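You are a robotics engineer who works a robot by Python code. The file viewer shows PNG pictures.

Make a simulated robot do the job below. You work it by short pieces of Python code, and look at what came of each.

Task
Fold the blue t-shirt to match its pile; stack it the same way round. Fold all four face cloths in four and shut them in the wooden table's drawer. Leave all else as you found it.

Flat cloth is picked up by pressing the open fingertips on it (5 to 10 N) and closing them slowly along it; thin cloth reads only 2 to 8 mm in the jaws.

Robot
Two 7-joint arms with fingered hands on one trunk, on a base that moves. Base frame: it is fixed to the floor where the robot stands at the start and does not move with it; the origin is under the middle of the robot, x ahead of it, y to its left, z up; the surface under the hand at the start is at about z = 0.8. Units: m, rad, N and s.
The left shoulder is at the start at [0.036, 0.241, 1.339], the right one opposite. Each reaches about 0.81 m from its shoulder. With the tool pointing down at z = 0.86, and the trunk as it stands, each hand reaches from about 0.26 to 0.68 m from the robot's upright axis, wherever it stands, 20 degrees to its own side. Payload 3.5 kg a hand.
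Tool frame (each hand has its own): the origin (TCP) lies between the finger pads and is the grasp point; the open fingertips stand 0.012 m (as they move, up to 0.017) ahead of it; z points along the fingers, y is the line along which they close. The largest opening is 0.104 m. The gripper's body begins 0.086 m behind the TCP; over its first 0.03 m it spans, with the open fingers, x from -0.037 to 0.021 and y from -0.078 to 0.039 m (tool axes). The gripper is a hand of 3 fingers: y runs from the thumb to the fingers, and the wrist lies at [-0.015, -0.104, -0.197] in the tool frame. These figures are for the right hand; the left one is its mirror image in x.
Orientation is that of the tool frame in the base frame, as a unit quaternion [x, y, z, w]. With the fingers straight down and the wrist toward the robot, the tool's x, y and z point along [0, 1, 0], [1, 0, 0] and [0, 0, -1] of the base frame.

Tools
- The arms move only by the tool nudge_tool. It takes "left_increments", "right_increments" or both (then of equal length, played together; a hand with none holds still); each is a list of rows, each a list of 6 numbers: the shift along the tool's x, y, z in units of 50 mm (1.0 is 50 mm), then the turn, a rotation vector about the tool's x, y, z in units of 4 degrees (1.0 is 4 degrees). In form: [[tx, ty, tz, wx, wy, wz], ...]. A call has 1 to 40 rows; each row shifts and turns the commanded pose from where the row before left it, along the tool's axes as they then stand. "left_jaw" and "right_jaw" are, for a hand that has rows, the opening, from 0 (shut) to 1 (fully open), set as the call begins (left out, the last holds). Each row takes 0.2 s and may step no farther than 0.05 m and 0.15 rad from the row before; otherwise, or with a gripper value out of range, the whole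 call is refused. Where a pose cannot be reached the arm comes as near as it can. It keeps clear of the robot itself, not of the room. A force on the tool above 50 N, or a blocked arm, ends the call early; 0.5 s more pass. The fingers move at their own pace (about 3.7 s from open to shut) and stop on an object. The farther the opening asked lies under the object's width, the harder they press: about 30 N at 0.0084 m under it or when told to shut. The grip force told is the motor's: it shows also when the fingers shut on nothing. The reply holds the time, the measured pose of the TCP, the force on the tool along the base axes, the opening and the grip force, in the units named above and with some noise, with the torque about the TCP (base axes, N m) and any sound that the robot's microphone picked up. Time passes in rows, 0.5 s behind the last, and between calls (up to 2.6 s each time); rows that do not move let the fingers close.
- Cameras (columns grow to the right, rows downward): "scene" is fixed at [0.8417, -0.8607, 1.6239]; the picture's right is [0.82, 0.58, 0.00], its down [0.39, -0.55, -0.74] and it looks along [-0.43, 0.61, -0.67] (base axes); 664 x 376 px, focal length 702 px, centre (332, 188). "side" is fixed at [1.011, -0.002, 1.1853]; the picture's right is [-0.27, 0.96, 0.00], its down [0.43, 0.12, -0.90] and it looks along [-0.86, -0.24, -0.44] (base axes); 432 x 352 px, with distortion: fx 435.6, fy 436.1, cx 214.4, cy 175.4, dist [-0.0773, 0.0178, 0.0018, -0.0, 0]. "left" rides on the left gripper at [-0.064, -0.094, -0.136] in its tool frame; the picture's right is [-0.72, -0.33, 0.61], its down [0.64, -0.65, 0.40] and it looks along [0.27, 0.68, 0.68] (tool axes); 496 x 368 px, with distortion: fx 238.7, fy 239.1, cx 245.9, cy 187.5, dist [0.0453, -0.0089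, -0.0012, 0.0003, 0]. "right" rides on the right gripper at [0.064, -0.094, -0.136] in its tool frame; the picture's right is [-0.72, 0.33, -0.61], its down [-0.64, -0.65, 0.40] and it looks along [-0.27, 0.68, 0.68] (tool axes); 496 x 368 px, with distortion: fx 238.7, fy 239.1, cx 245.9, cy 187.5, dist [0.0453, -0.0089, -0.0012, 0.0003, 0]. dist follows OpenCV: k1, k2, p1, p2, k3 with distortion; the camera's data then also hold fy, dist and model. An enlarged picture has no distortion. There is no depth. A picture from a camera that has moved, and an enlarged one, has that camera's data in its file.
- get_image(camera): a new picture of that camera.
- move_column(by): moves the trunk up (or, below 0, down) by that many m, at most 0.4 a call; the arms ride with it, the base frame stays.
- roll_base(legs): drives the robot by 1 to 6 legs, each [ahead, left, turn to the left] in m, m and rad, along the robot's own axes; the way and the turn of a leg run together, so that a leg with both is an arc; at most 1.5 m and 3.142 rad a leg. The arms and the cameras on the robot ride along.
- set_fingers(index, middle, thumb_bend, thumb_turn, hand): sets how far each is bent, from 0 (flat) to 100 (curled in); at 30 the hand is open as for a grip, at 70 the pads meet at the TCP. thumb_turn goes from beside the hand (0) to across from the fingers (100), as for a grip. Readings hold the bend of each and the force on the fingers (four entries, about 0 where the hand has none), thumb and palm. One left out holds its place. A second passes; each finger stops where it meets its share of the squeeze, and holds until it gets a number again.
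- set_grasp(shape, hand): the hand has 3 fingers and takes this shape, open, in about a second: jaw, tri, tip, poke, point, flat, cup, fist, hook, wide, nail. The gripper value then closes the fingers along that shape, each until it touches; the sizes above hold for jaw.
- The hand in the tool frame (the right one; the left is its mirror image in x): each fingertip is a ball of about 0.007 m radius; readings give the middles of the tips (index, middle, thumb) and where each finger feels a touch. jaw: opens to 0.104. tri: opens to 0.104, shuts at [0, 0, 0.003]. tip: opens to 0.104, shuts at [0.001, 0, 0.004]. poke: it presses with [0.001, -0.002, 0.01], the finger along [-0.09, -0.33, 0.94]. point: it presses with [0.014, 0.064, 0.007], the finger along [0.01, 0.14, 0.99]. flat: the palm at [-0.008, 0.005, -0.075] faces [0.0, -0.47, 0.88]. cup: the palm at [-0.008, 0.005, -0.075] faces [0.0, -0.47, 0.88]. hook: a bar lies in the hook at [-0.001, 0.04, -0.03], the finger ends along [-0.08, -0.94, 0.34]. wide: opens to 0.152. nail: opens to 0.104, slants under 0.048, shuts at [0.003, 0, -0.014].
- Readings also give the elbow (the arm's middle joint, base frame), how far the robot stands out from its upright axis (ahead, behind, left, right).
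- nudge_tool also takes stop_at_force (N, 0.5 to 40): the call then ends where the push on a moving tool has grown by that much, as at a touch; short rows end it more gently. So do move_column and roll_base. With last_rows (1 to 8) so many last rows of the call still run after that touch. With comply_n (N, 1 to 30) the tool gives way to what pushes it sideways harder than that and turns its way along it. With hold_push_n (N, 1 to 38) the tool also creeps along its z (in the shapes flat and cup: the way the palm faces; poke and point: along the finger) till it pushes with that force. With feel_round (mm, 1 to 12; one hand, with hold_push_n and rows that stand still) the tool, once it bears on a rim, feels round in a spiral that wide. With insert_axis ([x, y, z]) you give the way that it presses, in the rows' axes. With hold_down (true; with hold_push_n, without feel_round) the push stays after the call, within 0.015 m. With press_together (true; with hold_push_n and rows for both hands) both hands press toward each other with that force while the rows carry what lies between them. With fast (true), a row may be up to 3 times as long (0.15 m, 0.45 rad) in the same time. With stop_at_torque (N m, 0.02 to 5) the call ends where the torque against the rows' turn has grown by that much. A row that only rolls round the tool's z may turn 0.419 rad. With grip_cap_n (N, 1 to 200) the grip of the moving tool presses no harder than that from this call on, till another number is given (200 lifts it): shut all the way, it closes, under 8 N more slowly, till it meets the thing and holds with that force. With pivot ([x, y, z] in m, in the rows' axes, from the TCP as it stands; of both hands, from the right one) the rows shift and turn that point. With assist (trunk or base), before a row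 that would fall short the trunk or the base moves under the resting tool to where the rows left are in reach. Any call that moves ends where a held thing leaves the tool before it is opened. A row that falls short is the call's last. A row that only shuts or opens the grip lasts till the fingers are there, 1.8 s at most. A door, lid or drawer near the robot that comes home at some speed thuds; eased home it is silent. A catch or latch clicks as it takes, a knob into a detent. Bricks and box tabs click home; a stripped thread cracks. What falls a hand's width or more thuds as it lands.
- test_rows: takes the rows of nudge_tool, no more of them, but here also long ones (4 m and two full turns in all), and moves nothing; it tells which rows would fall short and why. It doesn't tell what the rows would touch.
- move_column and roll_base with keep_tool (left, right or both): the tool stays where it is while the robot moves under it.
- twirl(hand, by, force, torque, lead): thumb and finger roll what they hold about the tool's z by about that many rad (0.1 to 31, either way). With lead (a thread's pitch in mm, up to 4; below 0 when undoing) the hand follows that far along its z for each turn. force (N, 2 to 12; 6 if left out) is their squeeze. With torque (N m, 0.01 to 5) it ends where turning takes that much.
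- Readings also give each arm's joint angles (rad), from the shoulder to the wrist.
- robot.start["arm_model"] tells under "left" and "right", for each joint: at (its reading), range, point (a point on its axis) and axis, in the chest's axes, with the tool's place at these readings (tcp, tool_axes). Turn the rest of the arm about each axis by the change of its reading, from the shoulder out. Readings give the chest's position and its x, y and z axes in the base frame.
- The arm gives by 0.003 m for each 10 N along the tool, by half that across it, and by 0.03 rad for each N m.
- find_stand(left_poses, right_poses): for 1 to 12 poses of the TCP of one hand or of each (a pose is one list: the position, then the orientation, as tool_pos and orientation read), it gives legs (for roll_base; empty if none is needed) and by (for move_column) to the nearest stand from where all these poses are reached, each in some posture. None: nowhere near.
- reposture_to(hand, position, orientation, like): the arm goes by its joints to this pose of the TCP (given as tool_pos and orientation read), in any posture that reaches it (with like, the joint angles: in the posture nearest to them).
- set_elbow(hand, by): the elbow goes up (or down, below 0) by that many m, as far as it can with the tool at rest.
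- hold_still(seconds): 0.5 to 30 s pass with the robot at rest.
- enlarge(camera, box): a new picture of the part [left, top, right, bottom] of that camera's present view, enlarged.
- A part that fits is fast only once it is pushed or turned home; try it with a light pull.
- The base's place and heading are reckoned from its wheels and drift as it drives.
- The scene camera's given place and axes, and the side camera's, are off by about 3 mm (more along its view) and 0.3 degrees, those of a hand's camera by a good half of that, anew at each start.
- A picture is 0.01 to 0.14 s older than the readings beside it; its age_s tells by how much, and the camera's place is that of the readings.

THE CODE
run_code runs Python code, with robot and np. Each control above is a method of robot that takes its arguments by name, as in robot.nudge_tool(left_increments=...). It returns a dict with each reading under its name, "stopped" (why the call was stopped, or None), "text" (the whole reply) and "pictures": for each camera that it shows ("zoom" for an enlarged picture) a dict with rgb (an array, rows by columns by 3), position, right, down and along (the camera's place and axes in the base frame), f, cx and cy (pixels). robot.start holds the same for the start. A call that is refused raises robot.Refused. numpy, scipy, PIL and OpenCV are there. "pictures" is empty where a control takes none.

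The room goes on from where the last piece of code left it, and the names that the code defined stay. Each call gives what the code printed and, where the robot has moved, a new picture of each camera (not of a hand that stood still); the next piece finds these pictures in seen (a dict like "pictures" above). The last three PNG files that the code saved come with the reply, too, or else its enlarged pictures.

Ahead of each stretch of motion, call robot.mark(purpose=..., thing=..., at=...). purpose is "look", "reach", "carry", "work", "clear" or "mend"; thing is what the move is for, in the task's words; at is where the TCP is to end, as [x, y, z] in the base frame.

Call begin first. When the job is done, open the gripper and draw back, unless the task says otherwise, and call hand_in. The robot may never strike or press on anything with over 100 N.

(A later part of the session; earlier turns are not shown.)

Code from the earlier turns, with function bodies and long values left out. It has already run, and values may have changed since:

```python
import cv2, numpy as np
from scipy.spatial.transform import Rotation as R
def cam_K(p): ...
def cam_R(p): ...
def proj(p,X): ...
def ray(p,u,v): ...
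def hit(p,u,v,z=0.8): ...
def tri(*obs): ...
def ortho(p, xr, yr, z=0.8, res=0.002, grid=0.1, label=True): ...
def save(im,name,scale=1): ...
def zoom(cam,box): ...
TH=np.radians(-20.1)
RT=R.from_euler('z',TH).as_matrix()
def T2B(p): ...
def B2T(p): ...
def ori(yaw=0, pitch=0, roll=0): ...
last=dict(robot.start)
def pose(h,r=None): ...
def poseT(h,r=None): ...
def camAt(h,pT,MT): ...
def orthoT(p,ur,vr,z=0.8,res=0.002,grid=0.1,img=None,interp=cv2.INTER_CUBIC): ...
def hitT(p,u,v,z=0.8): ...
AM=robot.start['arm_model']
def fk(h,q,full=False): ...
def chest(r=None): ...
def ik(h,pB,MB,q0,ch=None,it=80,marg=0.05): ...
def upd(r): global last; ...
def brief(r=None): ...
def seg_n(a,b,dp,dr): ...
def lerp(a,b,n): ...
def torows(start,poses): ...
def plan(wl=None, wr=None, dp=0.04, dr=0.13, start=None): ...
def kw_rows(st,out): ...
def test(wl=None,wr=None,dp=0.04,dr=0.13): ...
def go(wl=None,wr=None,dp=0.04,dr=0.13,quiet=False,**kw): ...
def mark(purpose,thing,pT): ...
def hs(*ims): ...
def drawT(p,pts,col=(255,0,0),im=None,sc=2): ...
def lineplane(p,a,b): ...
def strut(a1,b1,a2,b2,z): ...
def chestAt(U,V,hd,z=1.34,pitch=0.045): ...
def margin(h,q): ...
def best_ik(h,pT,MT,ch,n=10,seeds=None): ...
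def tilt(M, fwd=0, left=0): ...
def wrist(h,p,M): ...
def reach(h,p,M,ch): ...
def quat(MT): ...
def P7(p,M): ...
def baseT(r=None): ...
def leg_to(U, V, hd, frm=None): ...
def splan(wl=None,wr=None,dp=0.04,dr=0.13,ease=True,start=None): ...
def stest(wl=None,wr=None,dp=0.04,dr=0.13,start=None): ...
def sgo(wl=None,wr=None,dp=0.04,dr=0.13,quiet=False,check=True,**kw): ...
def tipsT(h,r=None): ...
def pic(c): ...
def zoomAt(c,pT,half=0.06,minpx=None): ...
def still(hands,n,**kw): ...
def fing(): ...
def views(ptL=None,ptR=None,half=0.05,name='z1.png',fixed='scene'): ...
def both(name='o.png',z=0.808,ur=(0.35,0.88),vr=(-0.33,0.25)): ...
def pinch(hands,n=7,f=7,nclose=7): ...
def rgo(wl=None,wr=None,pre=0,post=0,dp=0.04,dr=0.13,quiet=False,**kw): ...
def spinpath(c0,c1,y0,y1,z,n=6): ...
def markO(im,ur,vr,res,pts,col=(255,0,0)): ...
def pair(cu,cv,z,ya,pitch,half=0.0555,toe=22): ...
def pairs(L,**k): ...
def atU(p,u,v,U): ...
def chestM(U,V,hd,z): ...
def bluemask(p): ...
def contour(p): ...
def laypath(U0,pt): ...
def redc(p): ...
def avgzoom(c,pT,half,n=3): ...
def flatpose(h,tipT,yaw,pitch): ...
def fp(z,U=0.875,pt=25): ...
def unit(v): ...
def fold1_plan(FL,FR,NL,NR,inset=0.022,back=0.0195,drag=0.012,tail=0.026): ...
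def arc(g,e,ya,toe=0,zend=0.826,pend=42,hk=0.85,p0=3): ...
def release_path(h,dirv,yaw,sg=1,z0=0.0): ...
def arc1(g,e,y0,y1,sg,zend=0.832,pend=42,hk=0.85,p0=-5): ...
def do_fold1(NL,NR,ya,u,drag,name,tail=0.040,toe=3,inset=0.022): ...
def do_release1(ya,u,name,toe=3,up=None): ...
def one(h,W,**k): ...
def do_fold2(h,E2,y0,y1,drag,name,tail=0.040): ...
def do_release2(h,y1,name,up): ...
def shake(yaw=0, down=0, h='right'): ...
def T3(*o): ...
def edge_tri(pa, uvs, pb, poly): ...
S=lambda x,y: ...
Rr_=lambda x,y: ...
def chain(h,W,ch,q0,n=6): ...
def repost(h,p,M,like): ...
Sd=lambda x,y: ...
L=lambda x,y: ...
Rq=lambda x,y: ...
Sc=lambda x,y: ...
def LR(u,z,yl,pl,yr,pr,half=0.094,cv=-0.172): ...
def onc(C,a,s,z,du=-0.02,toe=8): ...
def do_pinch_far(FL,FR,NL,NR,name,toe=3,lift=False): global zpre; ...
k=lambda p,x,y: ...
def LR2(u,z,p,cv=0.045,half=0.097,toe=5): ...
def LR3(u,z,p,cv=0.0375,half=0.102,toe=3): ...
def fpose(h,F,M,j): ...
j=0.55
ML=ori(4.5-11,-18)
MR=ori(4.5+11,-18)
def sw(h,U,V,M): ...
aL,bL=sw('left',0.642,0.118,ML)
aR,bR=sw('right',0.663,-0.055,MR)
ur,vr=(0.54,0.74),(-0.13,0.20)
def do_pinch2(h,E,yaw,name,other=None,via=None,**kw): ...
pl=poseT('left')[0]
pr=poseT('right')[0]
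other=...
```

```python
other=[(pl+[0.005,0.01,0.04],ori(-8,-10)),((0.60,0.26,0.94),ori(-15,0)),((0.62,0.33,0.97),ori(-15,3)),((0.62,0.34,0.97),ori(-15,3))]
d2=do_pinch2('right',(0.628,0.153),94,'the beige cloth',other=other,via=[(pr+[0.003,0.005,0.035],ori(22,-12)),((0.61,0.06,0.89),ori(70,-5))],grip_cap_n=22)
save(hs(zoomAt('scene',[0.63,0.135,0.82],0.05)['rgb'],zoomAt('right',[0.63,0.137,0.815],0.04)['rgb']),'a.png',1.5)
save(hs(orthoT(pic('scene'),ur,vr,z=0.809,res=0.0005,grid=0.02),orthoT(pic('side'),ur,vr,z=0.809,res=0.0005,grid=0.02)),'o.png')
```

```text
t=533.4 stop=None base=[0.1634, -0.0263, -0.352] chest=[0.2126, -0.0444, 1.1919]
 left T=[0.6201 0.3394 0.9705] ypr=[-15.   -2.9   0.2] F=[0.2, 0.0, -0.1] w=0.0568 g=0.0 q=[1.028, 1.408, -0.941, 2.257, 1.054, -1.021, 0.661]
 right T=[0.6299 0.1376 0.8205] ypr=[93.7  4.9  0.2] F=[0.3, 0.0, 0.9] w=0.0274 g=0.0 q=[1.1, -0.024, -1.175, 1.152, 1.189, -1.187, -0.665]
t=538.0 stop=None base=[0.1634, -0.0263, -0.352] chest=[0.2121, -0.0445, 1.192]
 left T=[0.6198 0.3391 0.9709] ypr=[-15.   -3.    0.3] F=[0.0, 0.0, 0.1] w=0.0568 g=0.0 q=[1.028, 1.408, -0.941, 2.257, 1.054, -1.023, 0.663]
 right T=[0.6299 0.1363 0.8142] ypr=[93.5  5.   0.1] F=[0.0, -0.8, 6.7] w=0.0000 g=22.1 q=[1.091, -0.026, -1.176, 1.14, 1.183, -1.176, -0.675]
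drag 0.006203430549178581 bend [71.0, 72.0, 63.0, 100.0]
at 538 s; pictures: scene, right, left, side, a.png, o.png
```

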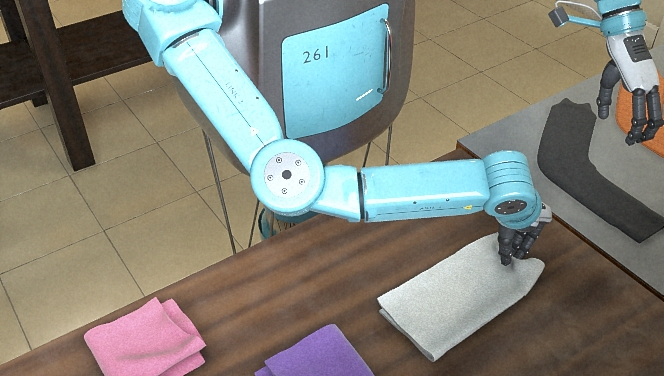

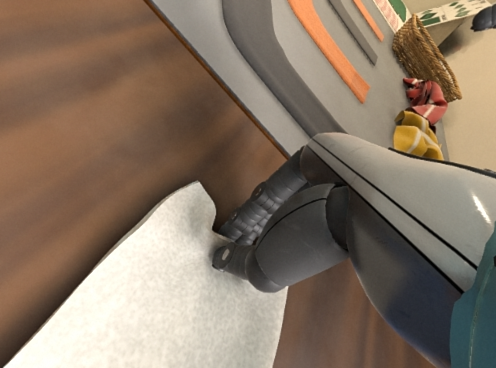

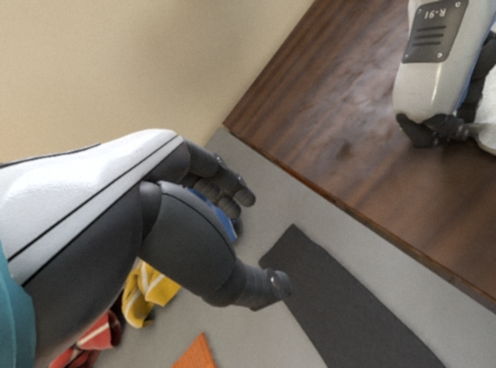

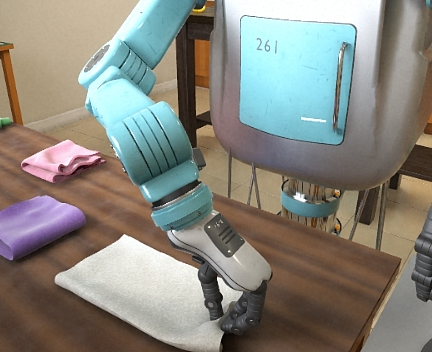

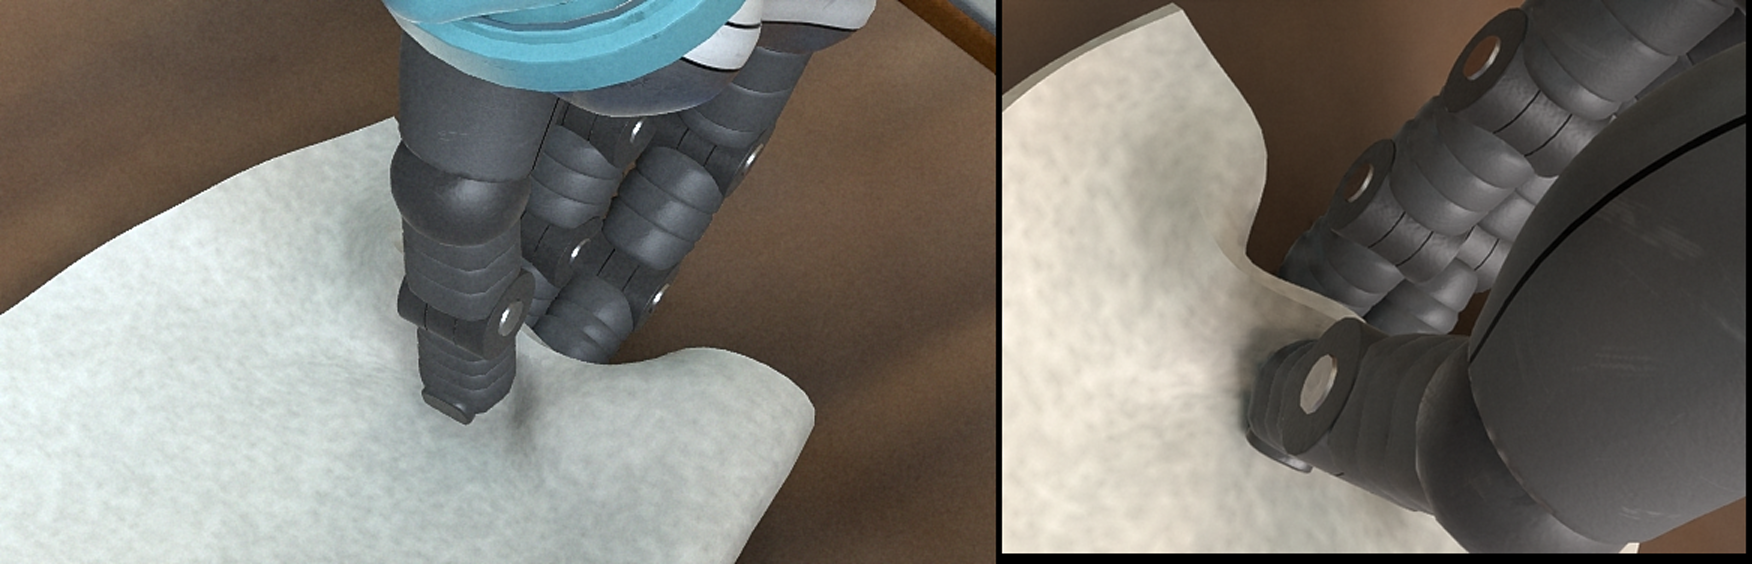

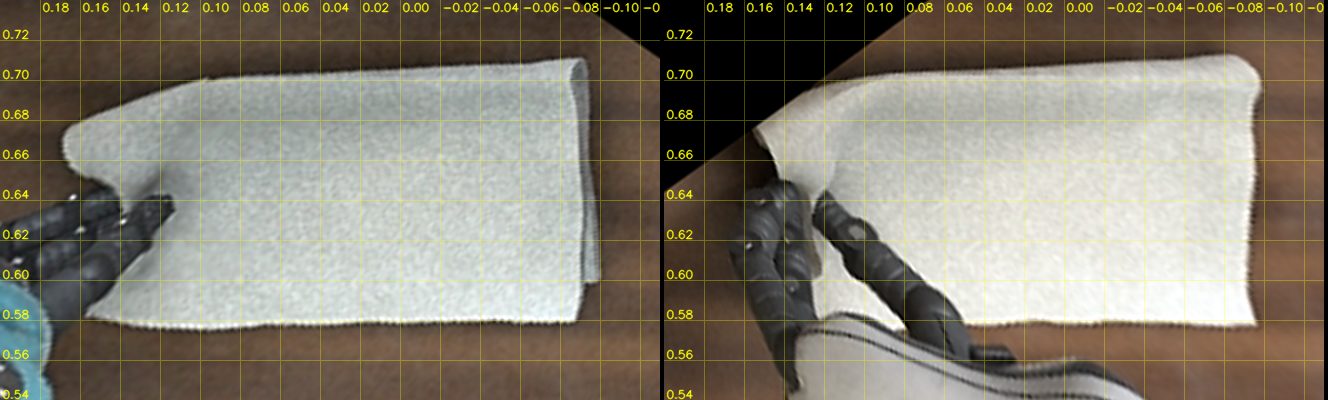

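```python
save(hs(avgzoom('left',[0.63,0.137,0.815],0.045)['rgb'],zoomAt('side',[0.64,0.137,0.82],0.04)['rgb']),'a.png',1.8); fing()
```

```text
left bend [48.0, 48.0, 48.0, 100.0] ff [0.1, 0.0, 0.0, 0.1, 0.0, 0.2] tips [[0.6522, 0.3247, 0.9686], [0.6576, 0.3405, 0.9687], [0.5843, 0.3484, 0.9653]]
   right bend [71.0, 72.0, 63.0, 100.0] ff [0.1, 0.0, 0.0, 0.0, 0.0, 0.0] tips [[0.625, 0.136, 0.8112], [0.6364, 0.1368, 0.8116], [0.6306, 0.1209, 0.8126]]
at 538 s; pictures: a.png
```

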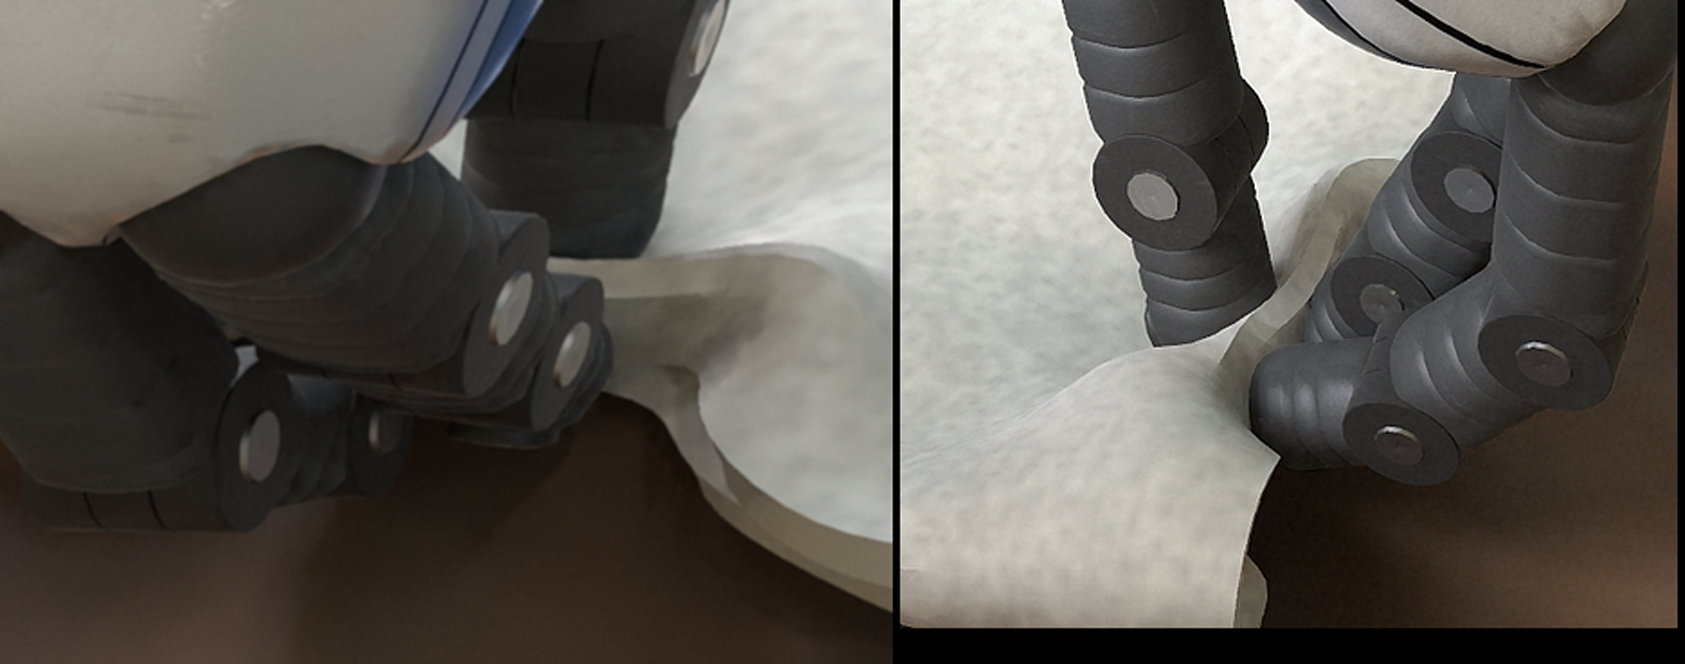

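```python
E2=np.array([0.640,-0.095]); y1=92; o=np.array([np.cos(np.radians(y1)),np.sin(np.radians(y1))]); T=E2+0.038*o
F=arc1(poseT('right')[0][:2],T,94,y1,1,zend=0.833)
mark('work','fold the beige cloth in four',(*T,0.833))
one('right',F[:3],dp=0.02,dr=0.1); fing()
pR=poseT('right')[0]
save(hs(avgzoom('left',pR-[0,0,0.02],0.07)['rgb'],zoomAt('side',pR-[0,0,0.02],0.07)['rgb'],zoomAt('right',pR,0.06)['rgb']),'a.png',1.3)
```

```text
t=540.1 stop=None base=[0.1634, -0.0263, -0.352] chest=[0.2126, -0.0444, 1.192]
 left T=[0.62   0.3394 0.9708] ypr=[-15.   -2.9   0.2] F=[0.0, 0.0, -0.2] w=0.0568 g=0.1 q=[1.028, 1.408, -0.941, 2.257, 1.054, -1.023, 0.663]
 right T=[0.6347 0.0389 0.9067] ypr=[ 93.3 -14.2  -0.3] F=[1.2, 0.4, -0.7] w=0.0000 g=21.5 q=[0.976, 0.374, -0.876, 1.578, 1.485, -1.213, -0.805]
   left bend [48.0, 48.0, 48.0, 100.0] ff [0.0, 0.0, 0.0, 0.1, 0.1, 0.0] tips [[0.6524, 0.325, 0.9685], [0.6578, 0.3407, 0.9686], [0.5845, 0.3487, 0.9652]]
   right bend [71.0, 71.0, 64.0, 100.0] ff [0.0, 0.0, 0.0, 0.1, 0.0, 0.1] tips [[0.6286, 0.0394, 0.904], [0.6418, 0.0414, 0.9025], [0.6345, 0.0252, 0.899]]
at 540 s; pictures: scene, right, side, a.png
```

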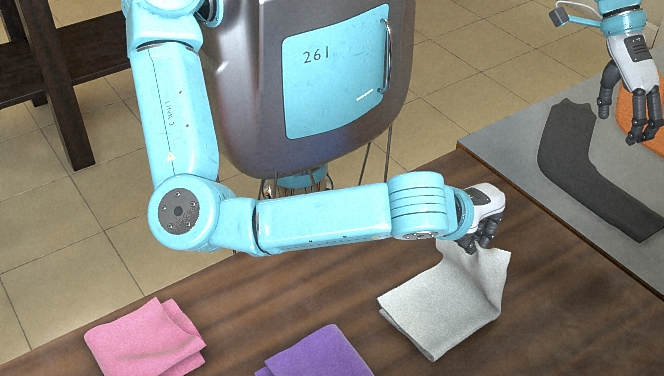

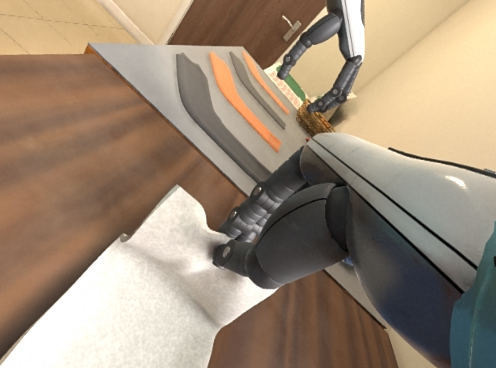

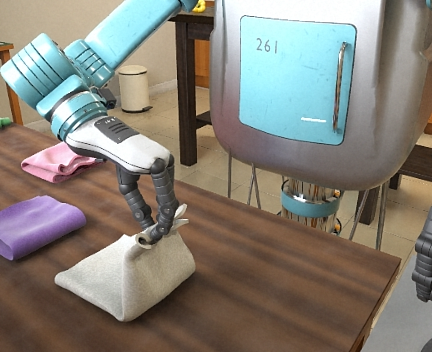

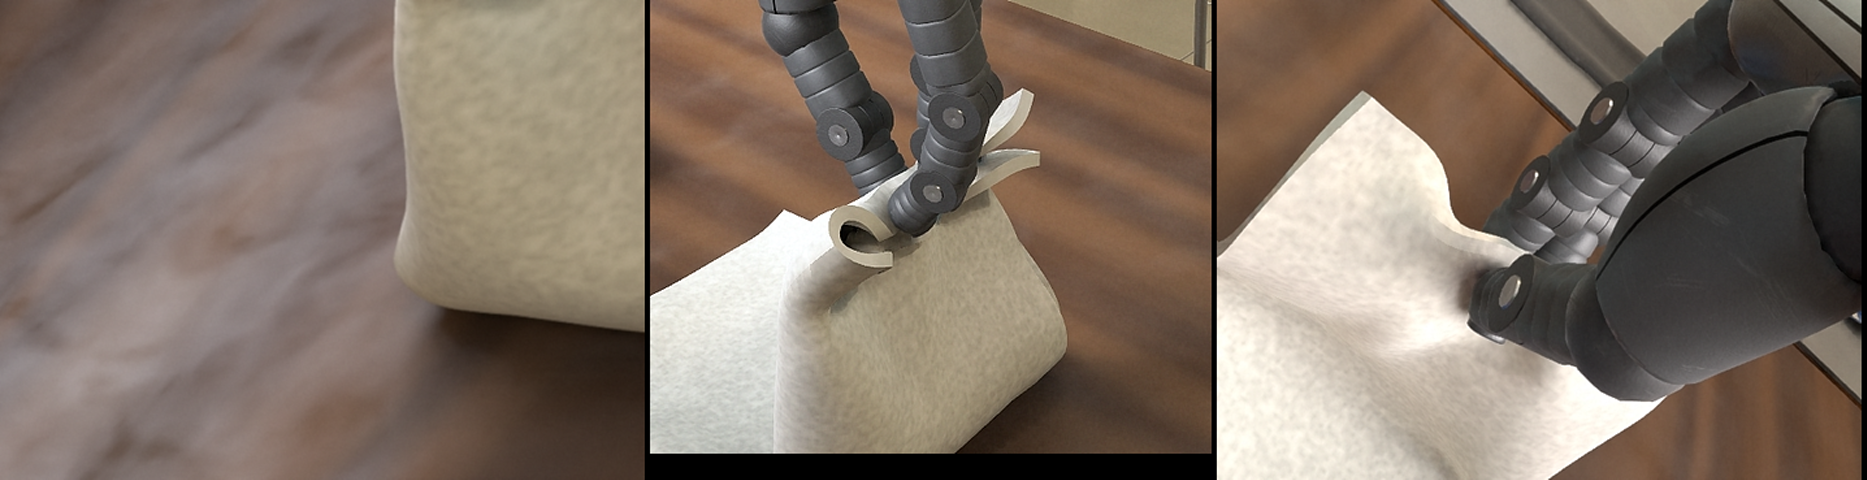

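```python
F2=[((p[0],p[1]+dv,p[2]),M) for (p,M),dv in zip(F[3:],(0.002,0.003,0.003))]
one('right',F2,dp=0.02,dr=0.1)
pR=poseT('right')[0]
save(hs(zoomAt('side',pR+[0,0.02,0],0.07)['rgb'],zoomAt('right',pR,0.07)['rgb']),'a.png',1.8)
```

```text
t=542.2 stop=None base=[0.1634, -0.0263, -0.352] chest=[0.2124, -0.0445, 1.1922]
 left T=[0.62   0.3391 0.9709] ypr=[-15.   -2.9   0.2] F=[0.0, -0.8, 0.0] w=0.0568 g=0.1 q=[1.028, 1.408, -0.941, 2.257, 1.054, -1.021, 0.663]
 right T=[ 0.6382 -0.0539  0.8359] ypr=[ 91.9 -41.8   0.2] F=[2.2, -0.8, -0.3] w=0.0000 g=22.4 q=[0.653, 0.449, -0.56, 1.203, 2.012, -1.3, -1.599]
at 542 s; pictures: scene, right, side, a.png
```

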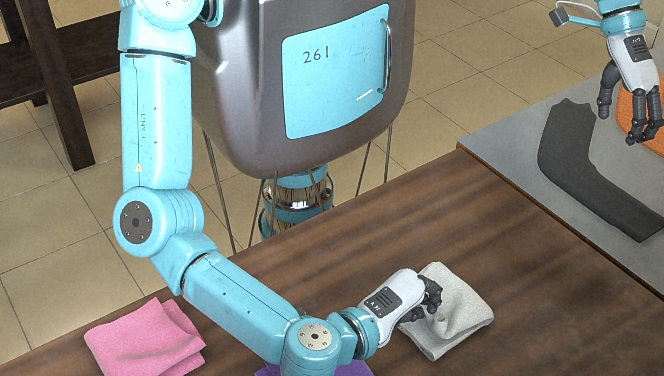

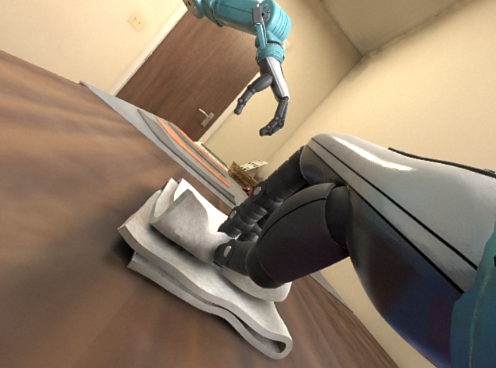

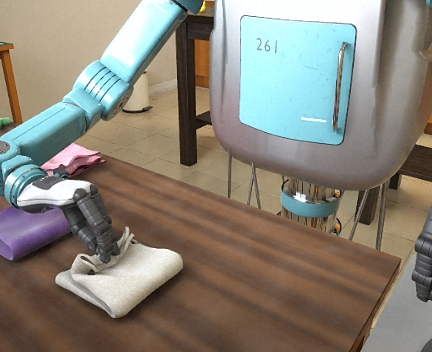

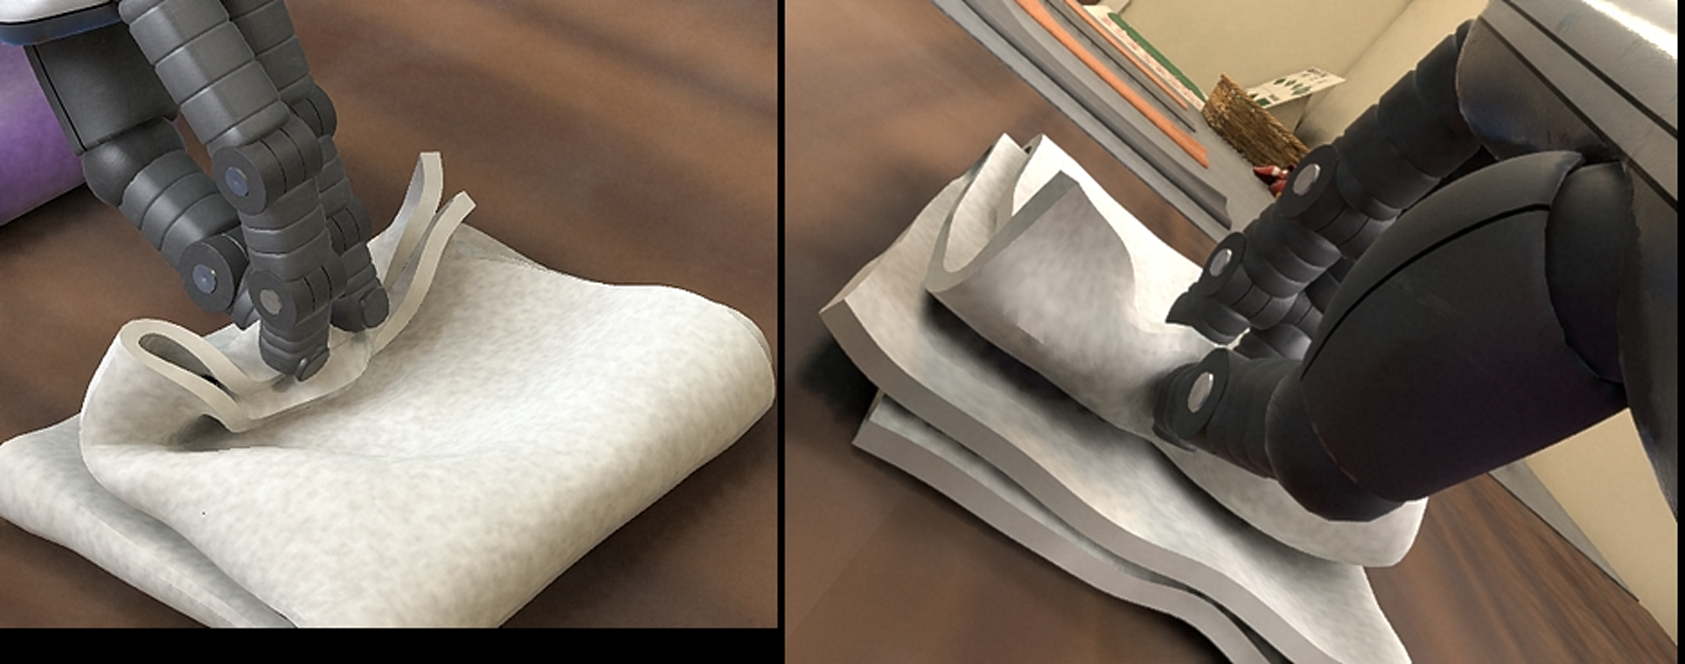

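```python
p=poseT('right')[0]; q=lambda s,z:(p[0]-o[0]*s,p[1]-o[1]*s,z)
mark('clear','the beige cloth',(0.63,-0.13,0.94))
one('right',[(q(0.002,0.846),ori(y1,34))],pre=1,post=2,dp=0.003,dr=0.04,right_jaw=0.38)
save(hs(zoomAt('side',pR+[0,0.02,0],0.07)['rgb'],zoomAt('right',pR,0.07)['rgb']),'a.png',1.8)
```

```text
t=544.6 stop=None base=[0.1634, -0.0263, -0.352] chest=[0.2125, -0.0444, 1.1921]
 left T=[0.6201 0.3393 0.9709] ypr=[-15.   -2.9   0.2] F=[0.0, -1.0, -0.1] w=0.0568 g=0.1 q=[1.028, 1.408, -0.941, 2.257, 1.054, -1.021, 0.663]
 right T=[ 0.6383 -0.0557  0.8456] ypr=[ 91.9 -34.2   0.2] F=[2.0, -0.6, -1.4] w=0.0398 g=0.1 q=[0.684, 0.504, -0.611, 1.34, 1.906, -1.241, -1.436]
at 545 s; pictures: scene, right, side, a.png
```

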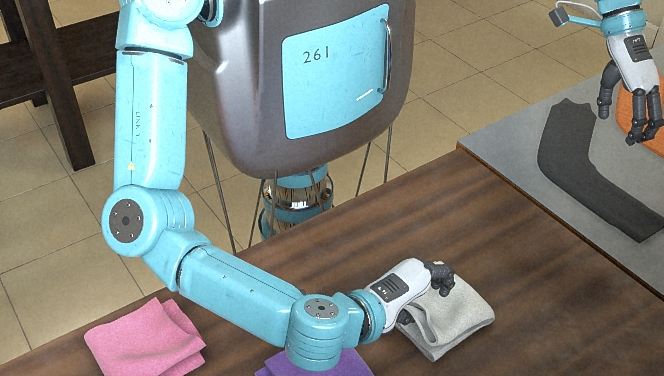

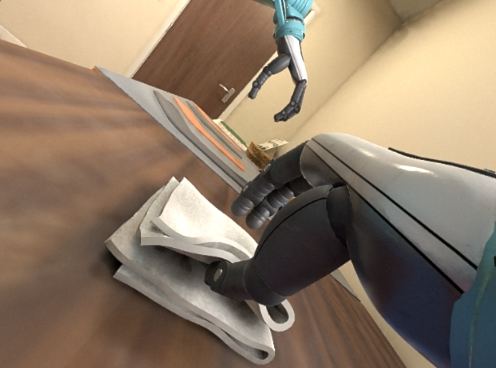

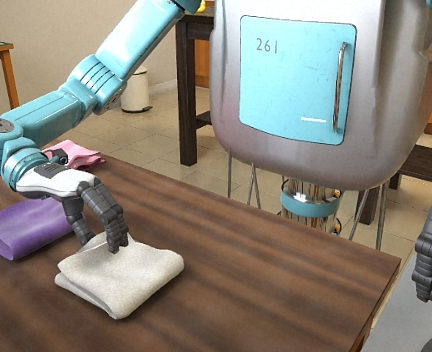

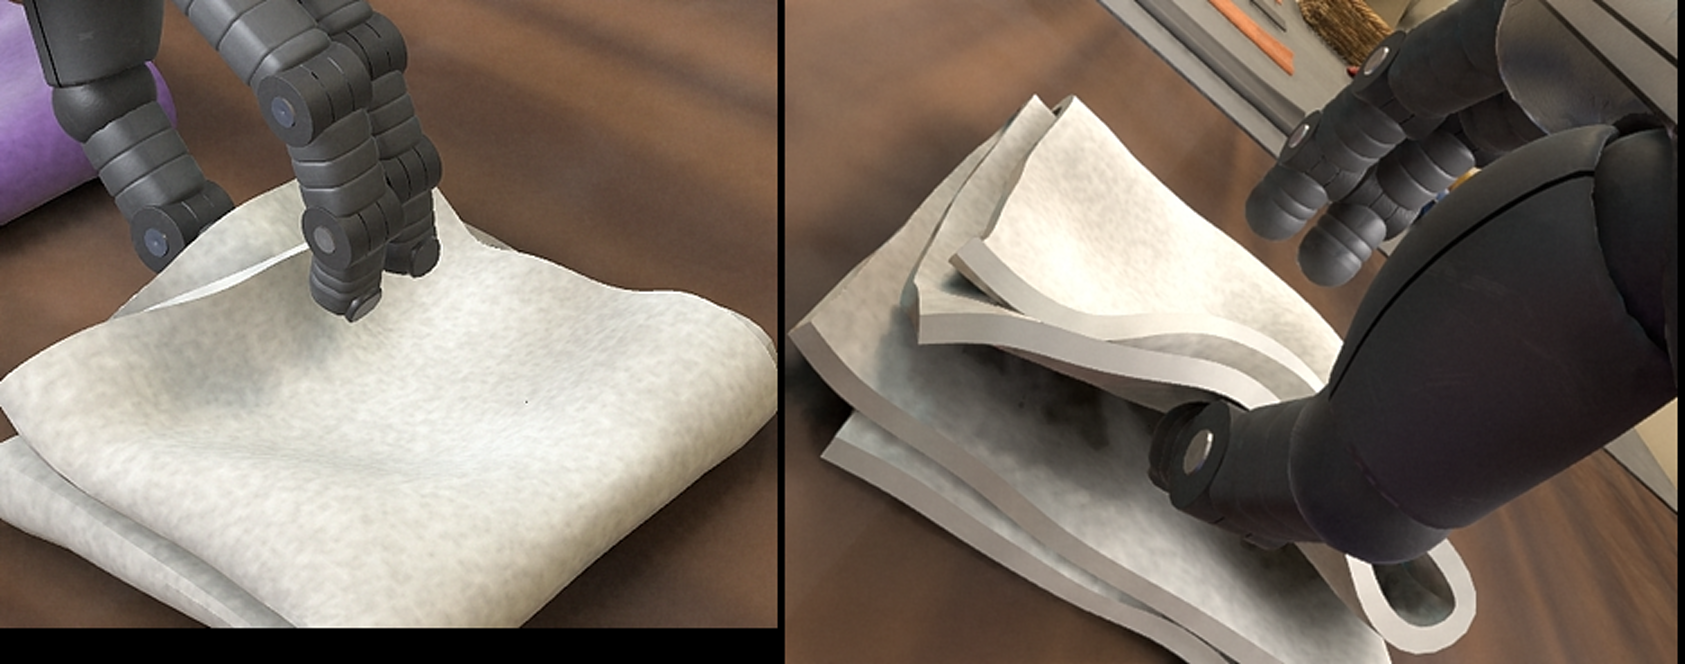

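```python
one('right',[(q(0.022,0.846),ori(y1,16)),(q(0.05,0.845),ori(y1,-4)),(q(0.07,0.852),ori(y1-2,-8)),((0.63,-0.13,0.89),ori(70,-3)),((0.62,-0.12,0.95),ori(42,5))],dp=0.02,dr=0.11)
z1=avgzoom('right',[0.635,-0.04,0.815],0.09)
save(hs(zoomAt('scene',[0.635,-0.03,0.82],0.07)['rgb'],z1['rgb']),'a.png',1.5)
save(hs(orthoT(z1,(0.55,0.73),(-0.13,0.06),z=0.815,res=0.0004,grid=0.02),orthoT(avgzoom('scene',[0.635,-0.03,0.82],0.08),(0.55,0.73),(-0.13,0.06),z=0.815,res=0.0004,grid=0.02)),'o.png')
```

```text
t=548.2 stop=None base=[0.1634, -0.0263, -0.352] chest=[0.2127, -0.0445, 1.1916]
 left T=[0.6201 0.3393 0.9708] ypr=[-15.   -2.9   0.2] F=[0.0, -0.5, 0.3] w=0.0568 g=0.0 q=[1.03, 1.408, -0.939, 2.258, 1.056, -1.023, 0.661]
 right T=[ 0.6206 -0.1197  0.9508] ypr=[42.  -5.1  0.1] F=[0.8, -0.6, -0.7] w=0.0398 g=0.0 q=[0.831, 0.85, -0.707, 2.218, 0.979, -1.274, 0.298]
at 548 s; pictures: scene, right, side, a.png, o.png
```

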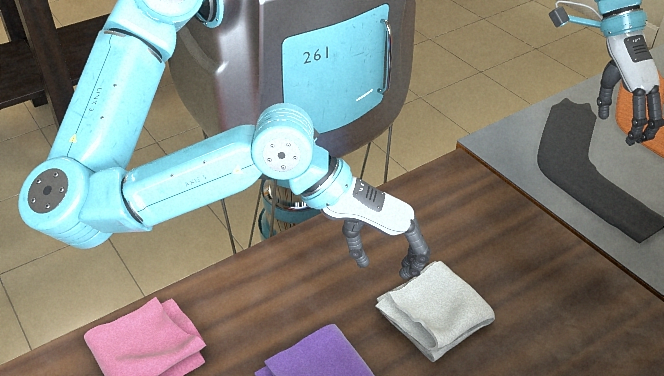

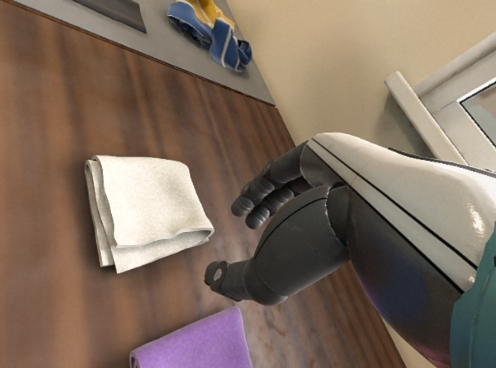

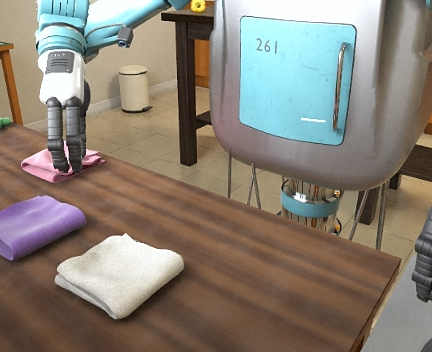

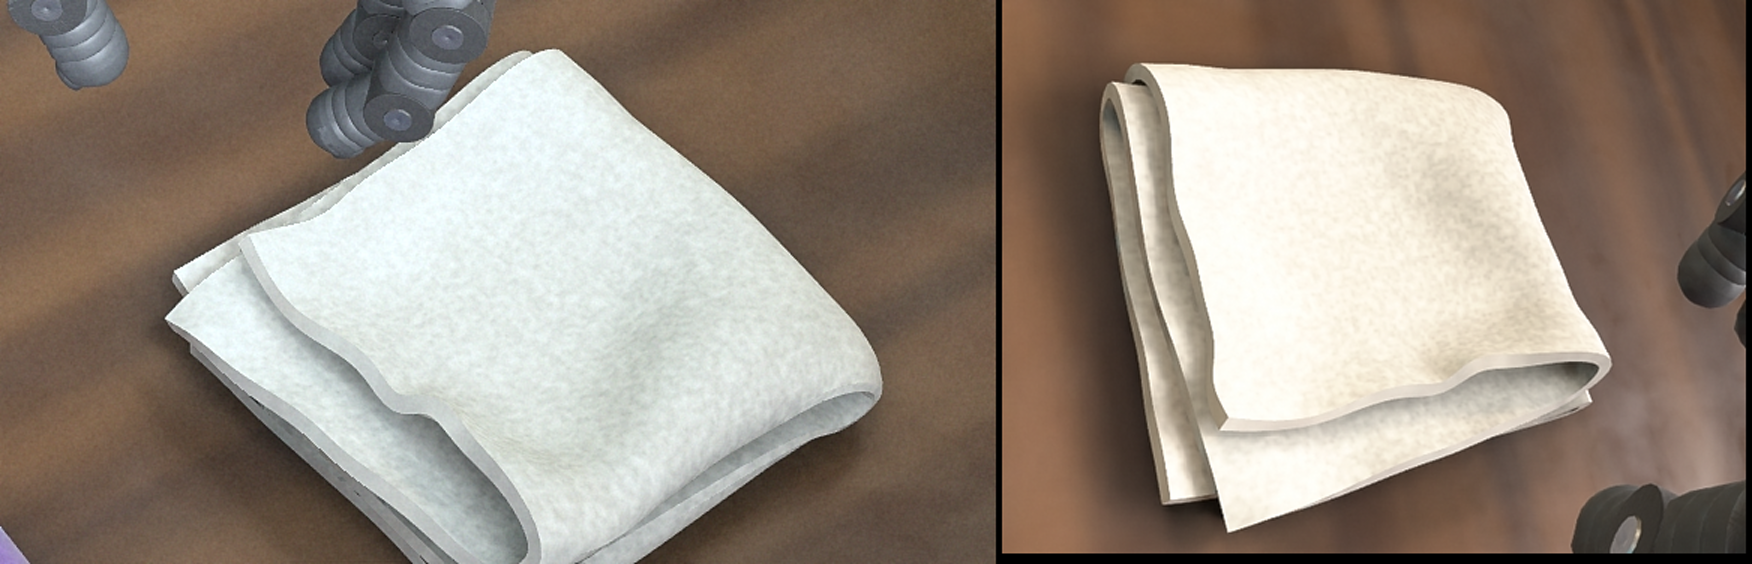

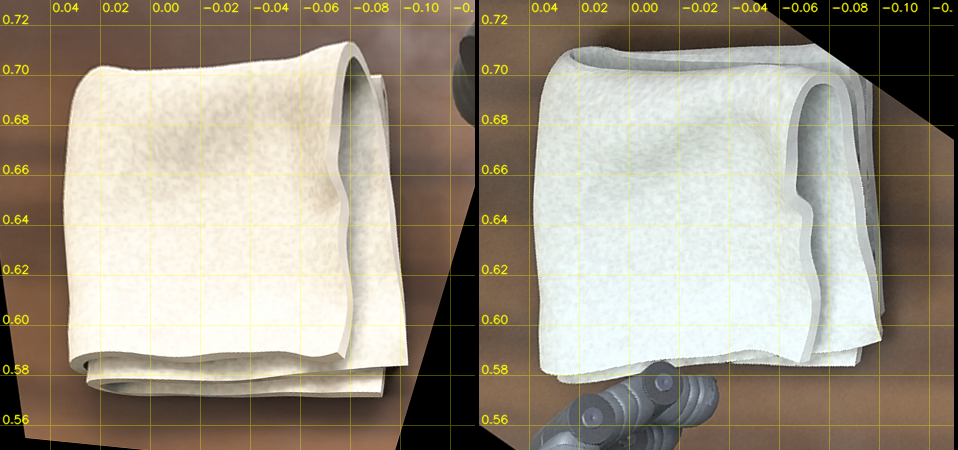

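```python
cx=np.polyfit([1.063,1.193,1.341],[0.099,0.0485,0.018],2); cpz=np.polyfit([1.063,1.193,1.341],[0.273,0.139,0.0455],2)
def chestM(U,V,hd,z):
    Mz=R.from_euler('z',TH+np.radians(hd)).as_matrix()
    return T2B([U,V,0])+Mz@np.array([np.polyval(cx,z),0,z]), Mz@R.from_euler('y',np.polyval(cpz,z)).as_matrix()
def ikm(h,p,M,ch,q0):
    rg=np.array(AM[h]['range']); q,e=ik(h,T2B(p),RT@M,q0,ch,it=60)
    m=np.minimum(q-rg[:,0],rg[:,1]-q); m[3]=min(m[3],q[3]-0.45)
    _,_,pts,_=fk(h,q,True)
    return (float(m.min()) if e<1e-3 else -e*10),q,pts
K={'h0':('right',(0.348,-0.59,0.708),ori(0,50)),'h1':('right',(0.03,-0.59,0.708),ori(0,50)),
   'beige':('left',(0.64,0.017,0.815),ori(-88,10)),'purple':('left',(0.645,-0.18,0.815),ori(-90,10)),
   'pinkL':('left',(0.46,-0.455,0.815),ori(-90,-8)),'pinkR':('right',(0.46,-0.455,0.815),ori(-90,-8)),
   'greenL':('left',(0.45,-0.74,0.815),ori(-99,10)),'greenR':('right',(0.45,-0.74,0.815),ori(-99,10)),
   'L29':('left',(0.285,-0.62,0.70),ori(-90,15)),'L29n':('left',(0.285,-0.47,0.70),ori(-90,10)),'L14':('left',(0.14,-0.62,0.70),ori(-90,15)),
   'R14':('right',(0.14,-0.58,0.70),ori(-90,-5)),'R14f':('right',(0.14,-0.73,0.80),ori(-90,15))}
q0={'left':np.array([1.0,0.8,-1.0,1.8,0.9,-1.1,0.6]),'right':np.array([0.9,0.7,-0.9,1.8,0.7,-1.2,0.5])}
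print('stand'.ljust(26),' '.join(k.rjust(6) for k in K))
for st in [(0.10,-0.15,-45,1.11),(0.10,-0.15,-60,1.11),(0.10,-0.15,-75,1.11),(0.10,-0.15,-90,1.11),(0.06,-0.15,-50,1.11),(0.06,-0.15,-60,1.11),(0.06,-0.15,-70,1.11),(0.10,-0.15,-60,1.19),(0.10,-0.15,-60,1.15)]:
    ch=chestM(*st); print(str(st).ljust(26),' '.join(('%.2f'%ikm(h,p,M,ch,q0[h])[0]).rjust(6) for h,p,M in K.values()))
```

```text
stand                          h0     h1  beige purple  pinkL  pinkR greenL greenR    L29   L29n    L14    R14   R14f
(0.1, -0.15, -45, 1.11)      0.84   0.39   0.39   0.42   0.53   0.07  -0.06   0.19   0.31   0.53  -0.18   0.09   0.13
(0.1, -0.15, -60, 1.11)      1.01   0.94   0.32   0.38   0.26  -0.11   0.62  -0.06   0.61   0.34   0.25   0.17   0.25
(0.1, -0.15, -75, 1.11)      0.63   0.60   0.11   0.16  -0.04  -0.99   0.98  -0.89   0.59   0.18   0.50   0.22   0.35
(0.1, -0.15, -90, 1.11)      0.14   0.57  -0.54   0.09  -0.37  -1.85   0.70  -2.08   0.37   0.05   0.54   0.32   0.43
(0.06, -0.15, -50, 1.11)     0.99   0.65   0.45   0.35   0.51   0.07   0.03   0.07   0.49   0.45   0.18   0.12   0.17
(0.06, -0.15, -60, 1.11)     0.89   0.88   0.45   0.39   0.33  -0.48   0.58  -0.37   0.69   0.32   0.35   0.13   0.22
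(0.06, -0.15, -70, 1.11)     0.64   0.76   0.26   0.36   0.18  -1.22   0.89  -0.93   0.65   0.21   0.53   0.18   0.29
(0.1, -0.15, -60, 1.19)      0.41   0.65   0.34   0.57   0.49  -0.18   0.15  -0.39   0.51   0.67   0.17   0.45   0.51
(0.1, -0.15, -60, 1.15)      0.75   0.90   0.43   0.47   0.37  -0.13   0.46  -0.22   0.57   0.50   0.22   0.32   0.38
at 548 s; pictures: none, as the robot has not moved
```

```python
def emu(st,p,M):
    U,V,hd,z=st; u0,v0,h0=baseT(); Rz=R.from_euler('z',h0-hd,degrees=True).as_matrix()
    q=Rz@(np.array(p,float)-[U,V,0])+[u0,v0,chest()[0][2]-z]
    return q,Rz@M
def etest(st,WL=None,WR=None):
    f=lambda W:[emu(st,*w) for w in W] if W else None
    s,out=splan(f(WL),f(WR),0.049,0.148); n=len(next(iter(out.values())))
    k=kw_rows(s,out)
    if n>40:
        k={h+'_increments':torows(s[h],out[h][1::2] if n<=80 else out[h][2::3]) for h in out}
    t=robot.test_rows(**k)['text'].split('\n'); print(n,[x[:330] for x in t if 'fingertips' not in x])
st=(0.09,-0.15,-60,1.16)
pk=((0.02,-0.72,1.0),ori(-50,10))
print('pull'); etest(st,None,[((0.22,-0.59,0.86),ori(-5,35)),K['h0'][1:],K['h1'][1:]])
for n in ['beige','purple','pinkL','greenL','L29','L29n','L14']:
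    p,M=K[n][1:]; print(n,end=' '); etest(st,[((p[0],p[1],0.95),M),(p,M)],[((-0.1,-0.62,0.98),ori(-70,5))]*2)
```

```text
pull
28 ['every row is in reach']
beige 20 ['right hand would fall short: row 6, 7, 8, 9, 11, 13 (row 6: joint 4 at its end (1 is at the shoulder); short by 0.027 m and 0.07 rad; the last pose is in reach with the trunk moved by 0.15 m; with assist the robot looks for a place from which the rows are in reach)']
purple 15 ['right hand would fall short: row 4, 5, 6, 7, 8, 9, 10 (row 4: joint 4 at its end (1 is at the shoulder); short by 0.021 m and 0.052 rad; the last pose is in reach with the trunk moved by 0.15 m; with assist the robot looks for a place from which the rows are in reach)']
pinkL 15 ['right hand would fall short: row 4, 5, 6, 7, 8, 9, 10 (row 4: joint 4 at its end (1 is at the shoulder); short by 0.021 m and 0.052 rad; the last pose is in reach with the trunk moved by 0.15 m; with assist the robot looks for a place from which the rows are in reach)']
greenL 19 ['right hand would fall short: row 5, 6, 7, 8, 9, 11, 12 (row 5: joint 4 at its end (1 is at the shoulder); short by 0.011 m and 0.017 rad; the last pose is in reach with the trunk moved by 0.15 m; with assist the robot looks for a place from which the rows are in reach)']
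L29 21 ['right hand would fall short: row 5, 6, 7, 8, 9, 10, 11 (row 5: joint 4 at its end (1 is at the shoulder); short by 0.022 m and 0.052 rad; the last pose is in reach with the trunk moved by 0.15 m; with assist the robot looks for a place from which the rows are in reach)']
L29n 19 ['left hand would fall short: row 5 (row 5: joint 4 at its end (1 is at the shoulder); short by 0.01 m and 0.017 rad; another posture of the arm reaches the last pose; with assist the robot looks for a place from which the rows are in reach)', 'right hand would fall short: row 4, 5, 6, 7, 8, 9, 10 (row 4: joint 4 at its end (1 is at the shoulder); short by 0.011 m and 0.017 rad; the last pose is in reach with the trunk moved by 0.15 m; with assist the robot looks for a place from which the rows are in reach)']
L14 26 ['right hand would fall short: row 6, 7, 8, 9, 10, 12, 14, 16 (row 6: joint 4 at its end (1 is at the shoulder); short by 0.008 m and 0.017 rad; the last pose is in reach with the trunk moved by 0.15 m; with assist the robot looks for a place from which the rows are in reach)']
at 548 s; pictures: scene, side
```

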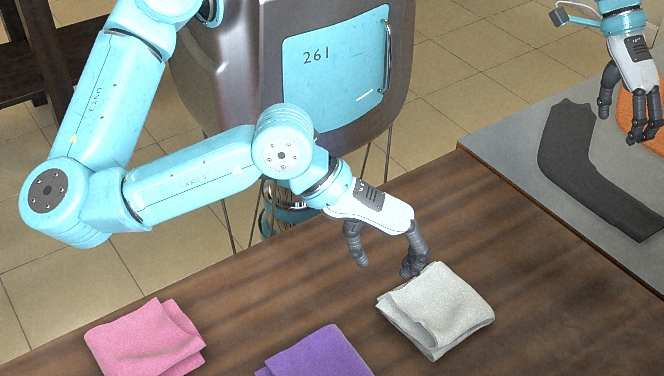

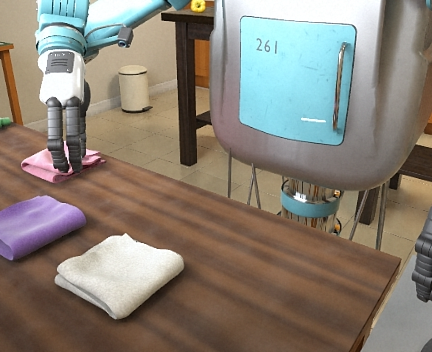

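```python
ps,pd=seen['scene'],seen['side']; b=np.array(baseT()[:2])
for n,sp,dl in [('right outer',[(206,135),(222,200),(235,245)],[(230,150),(229,200),(228,260)]),('left outer',[(392,130),(389,160),(387,182)],[(389,178),(379,245),(370,305)])]:
    for X,e in edge_tri(ps,sp,pd,dl): print(n,X,e,'rel',(X[:2]-b).round(3),'r %.3f'%np.linalg.norm(X[:2]-b))
save(hs(zoom('scene',[180,100,440,270])['rgb'],zoom('side',[200,120,432,280])['rgb']),'a.png',1.4)
print(leg_to(0.09,-0.15,-60))
```

```text
right outer [ 0.1441 -0.138   0.8589] 34.6 rel [-0.018 -0.169] r 0.170
right outer [ 0.2044 -0.1506  0.7537] 0.2 rel [ 0.042 -0.182] r 0.187
right outer [ 0.2585 -0.1605  0.6878] 16.8 rel [ 0.096 -0.192] r 0.215
left outer [0.3022 0.1595 0.8397] 35.0 rel [0.14  0.128] r 0.190
left outer [0.3272 0.1359 0.7963] 53.4 rel [0.165 0.104] r 0.195
left outer [0.3467 0.118  0.7653] 67.1 rel [0.184 0.087] r 0.204
[0.0294, -0.2025, -1.046]
at 548 s; pictures: a.png
```

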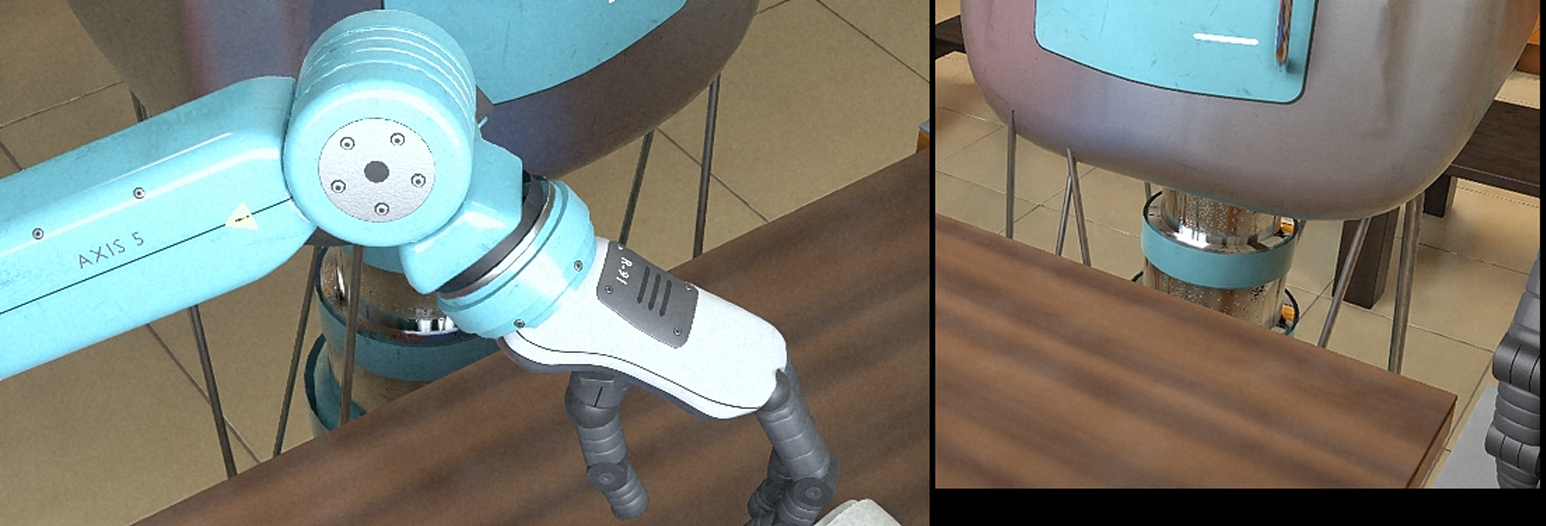

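```python
l1=leg_to(0.115,-0.04,-15); l2=leg_to(0.09,-0.14,-60,frm=(0.115,-0.04,-15))
mark('reach','the drawer handle',(0.19,-0.61,0.95))
r=upd(robot.roll_base(legs=[l1,l2])); brief(); print(baseT(), r['stands out'])
```

```text
t=551.8 stop=None base=[0.0406, -0.1638, -1.424] chest=[0.0451, -0.2126, 1.1915]
 left T=[ 0.5803 -0.3911  0.9708] ypr=[-76.2  -2.9   0.2] F=[-0.1, 0.0, 0.2] w=0.0568 g=0.1 q=[1.03, 1.408, -0.939, 2.258, 1.056, -1.023, 0.663]
 right T=[ 0.178  -0.6117  0.9503] ypr=[-19.   -4.9   0.1] F=[0.4, -0.8, -0.5] w=0.0398 g=0.1 q=[0.829, 0.85, -0.707, 2.218, 0.979, -1.274, 0.297]
(np.float64(0.0944186846081691), np.float64(-0.13987105489293733), np.float64(-61.489190026629224)) [0.52, 0.24, 0.6, 0.53]
at 552 s; pictures: scene, right, left, side
```

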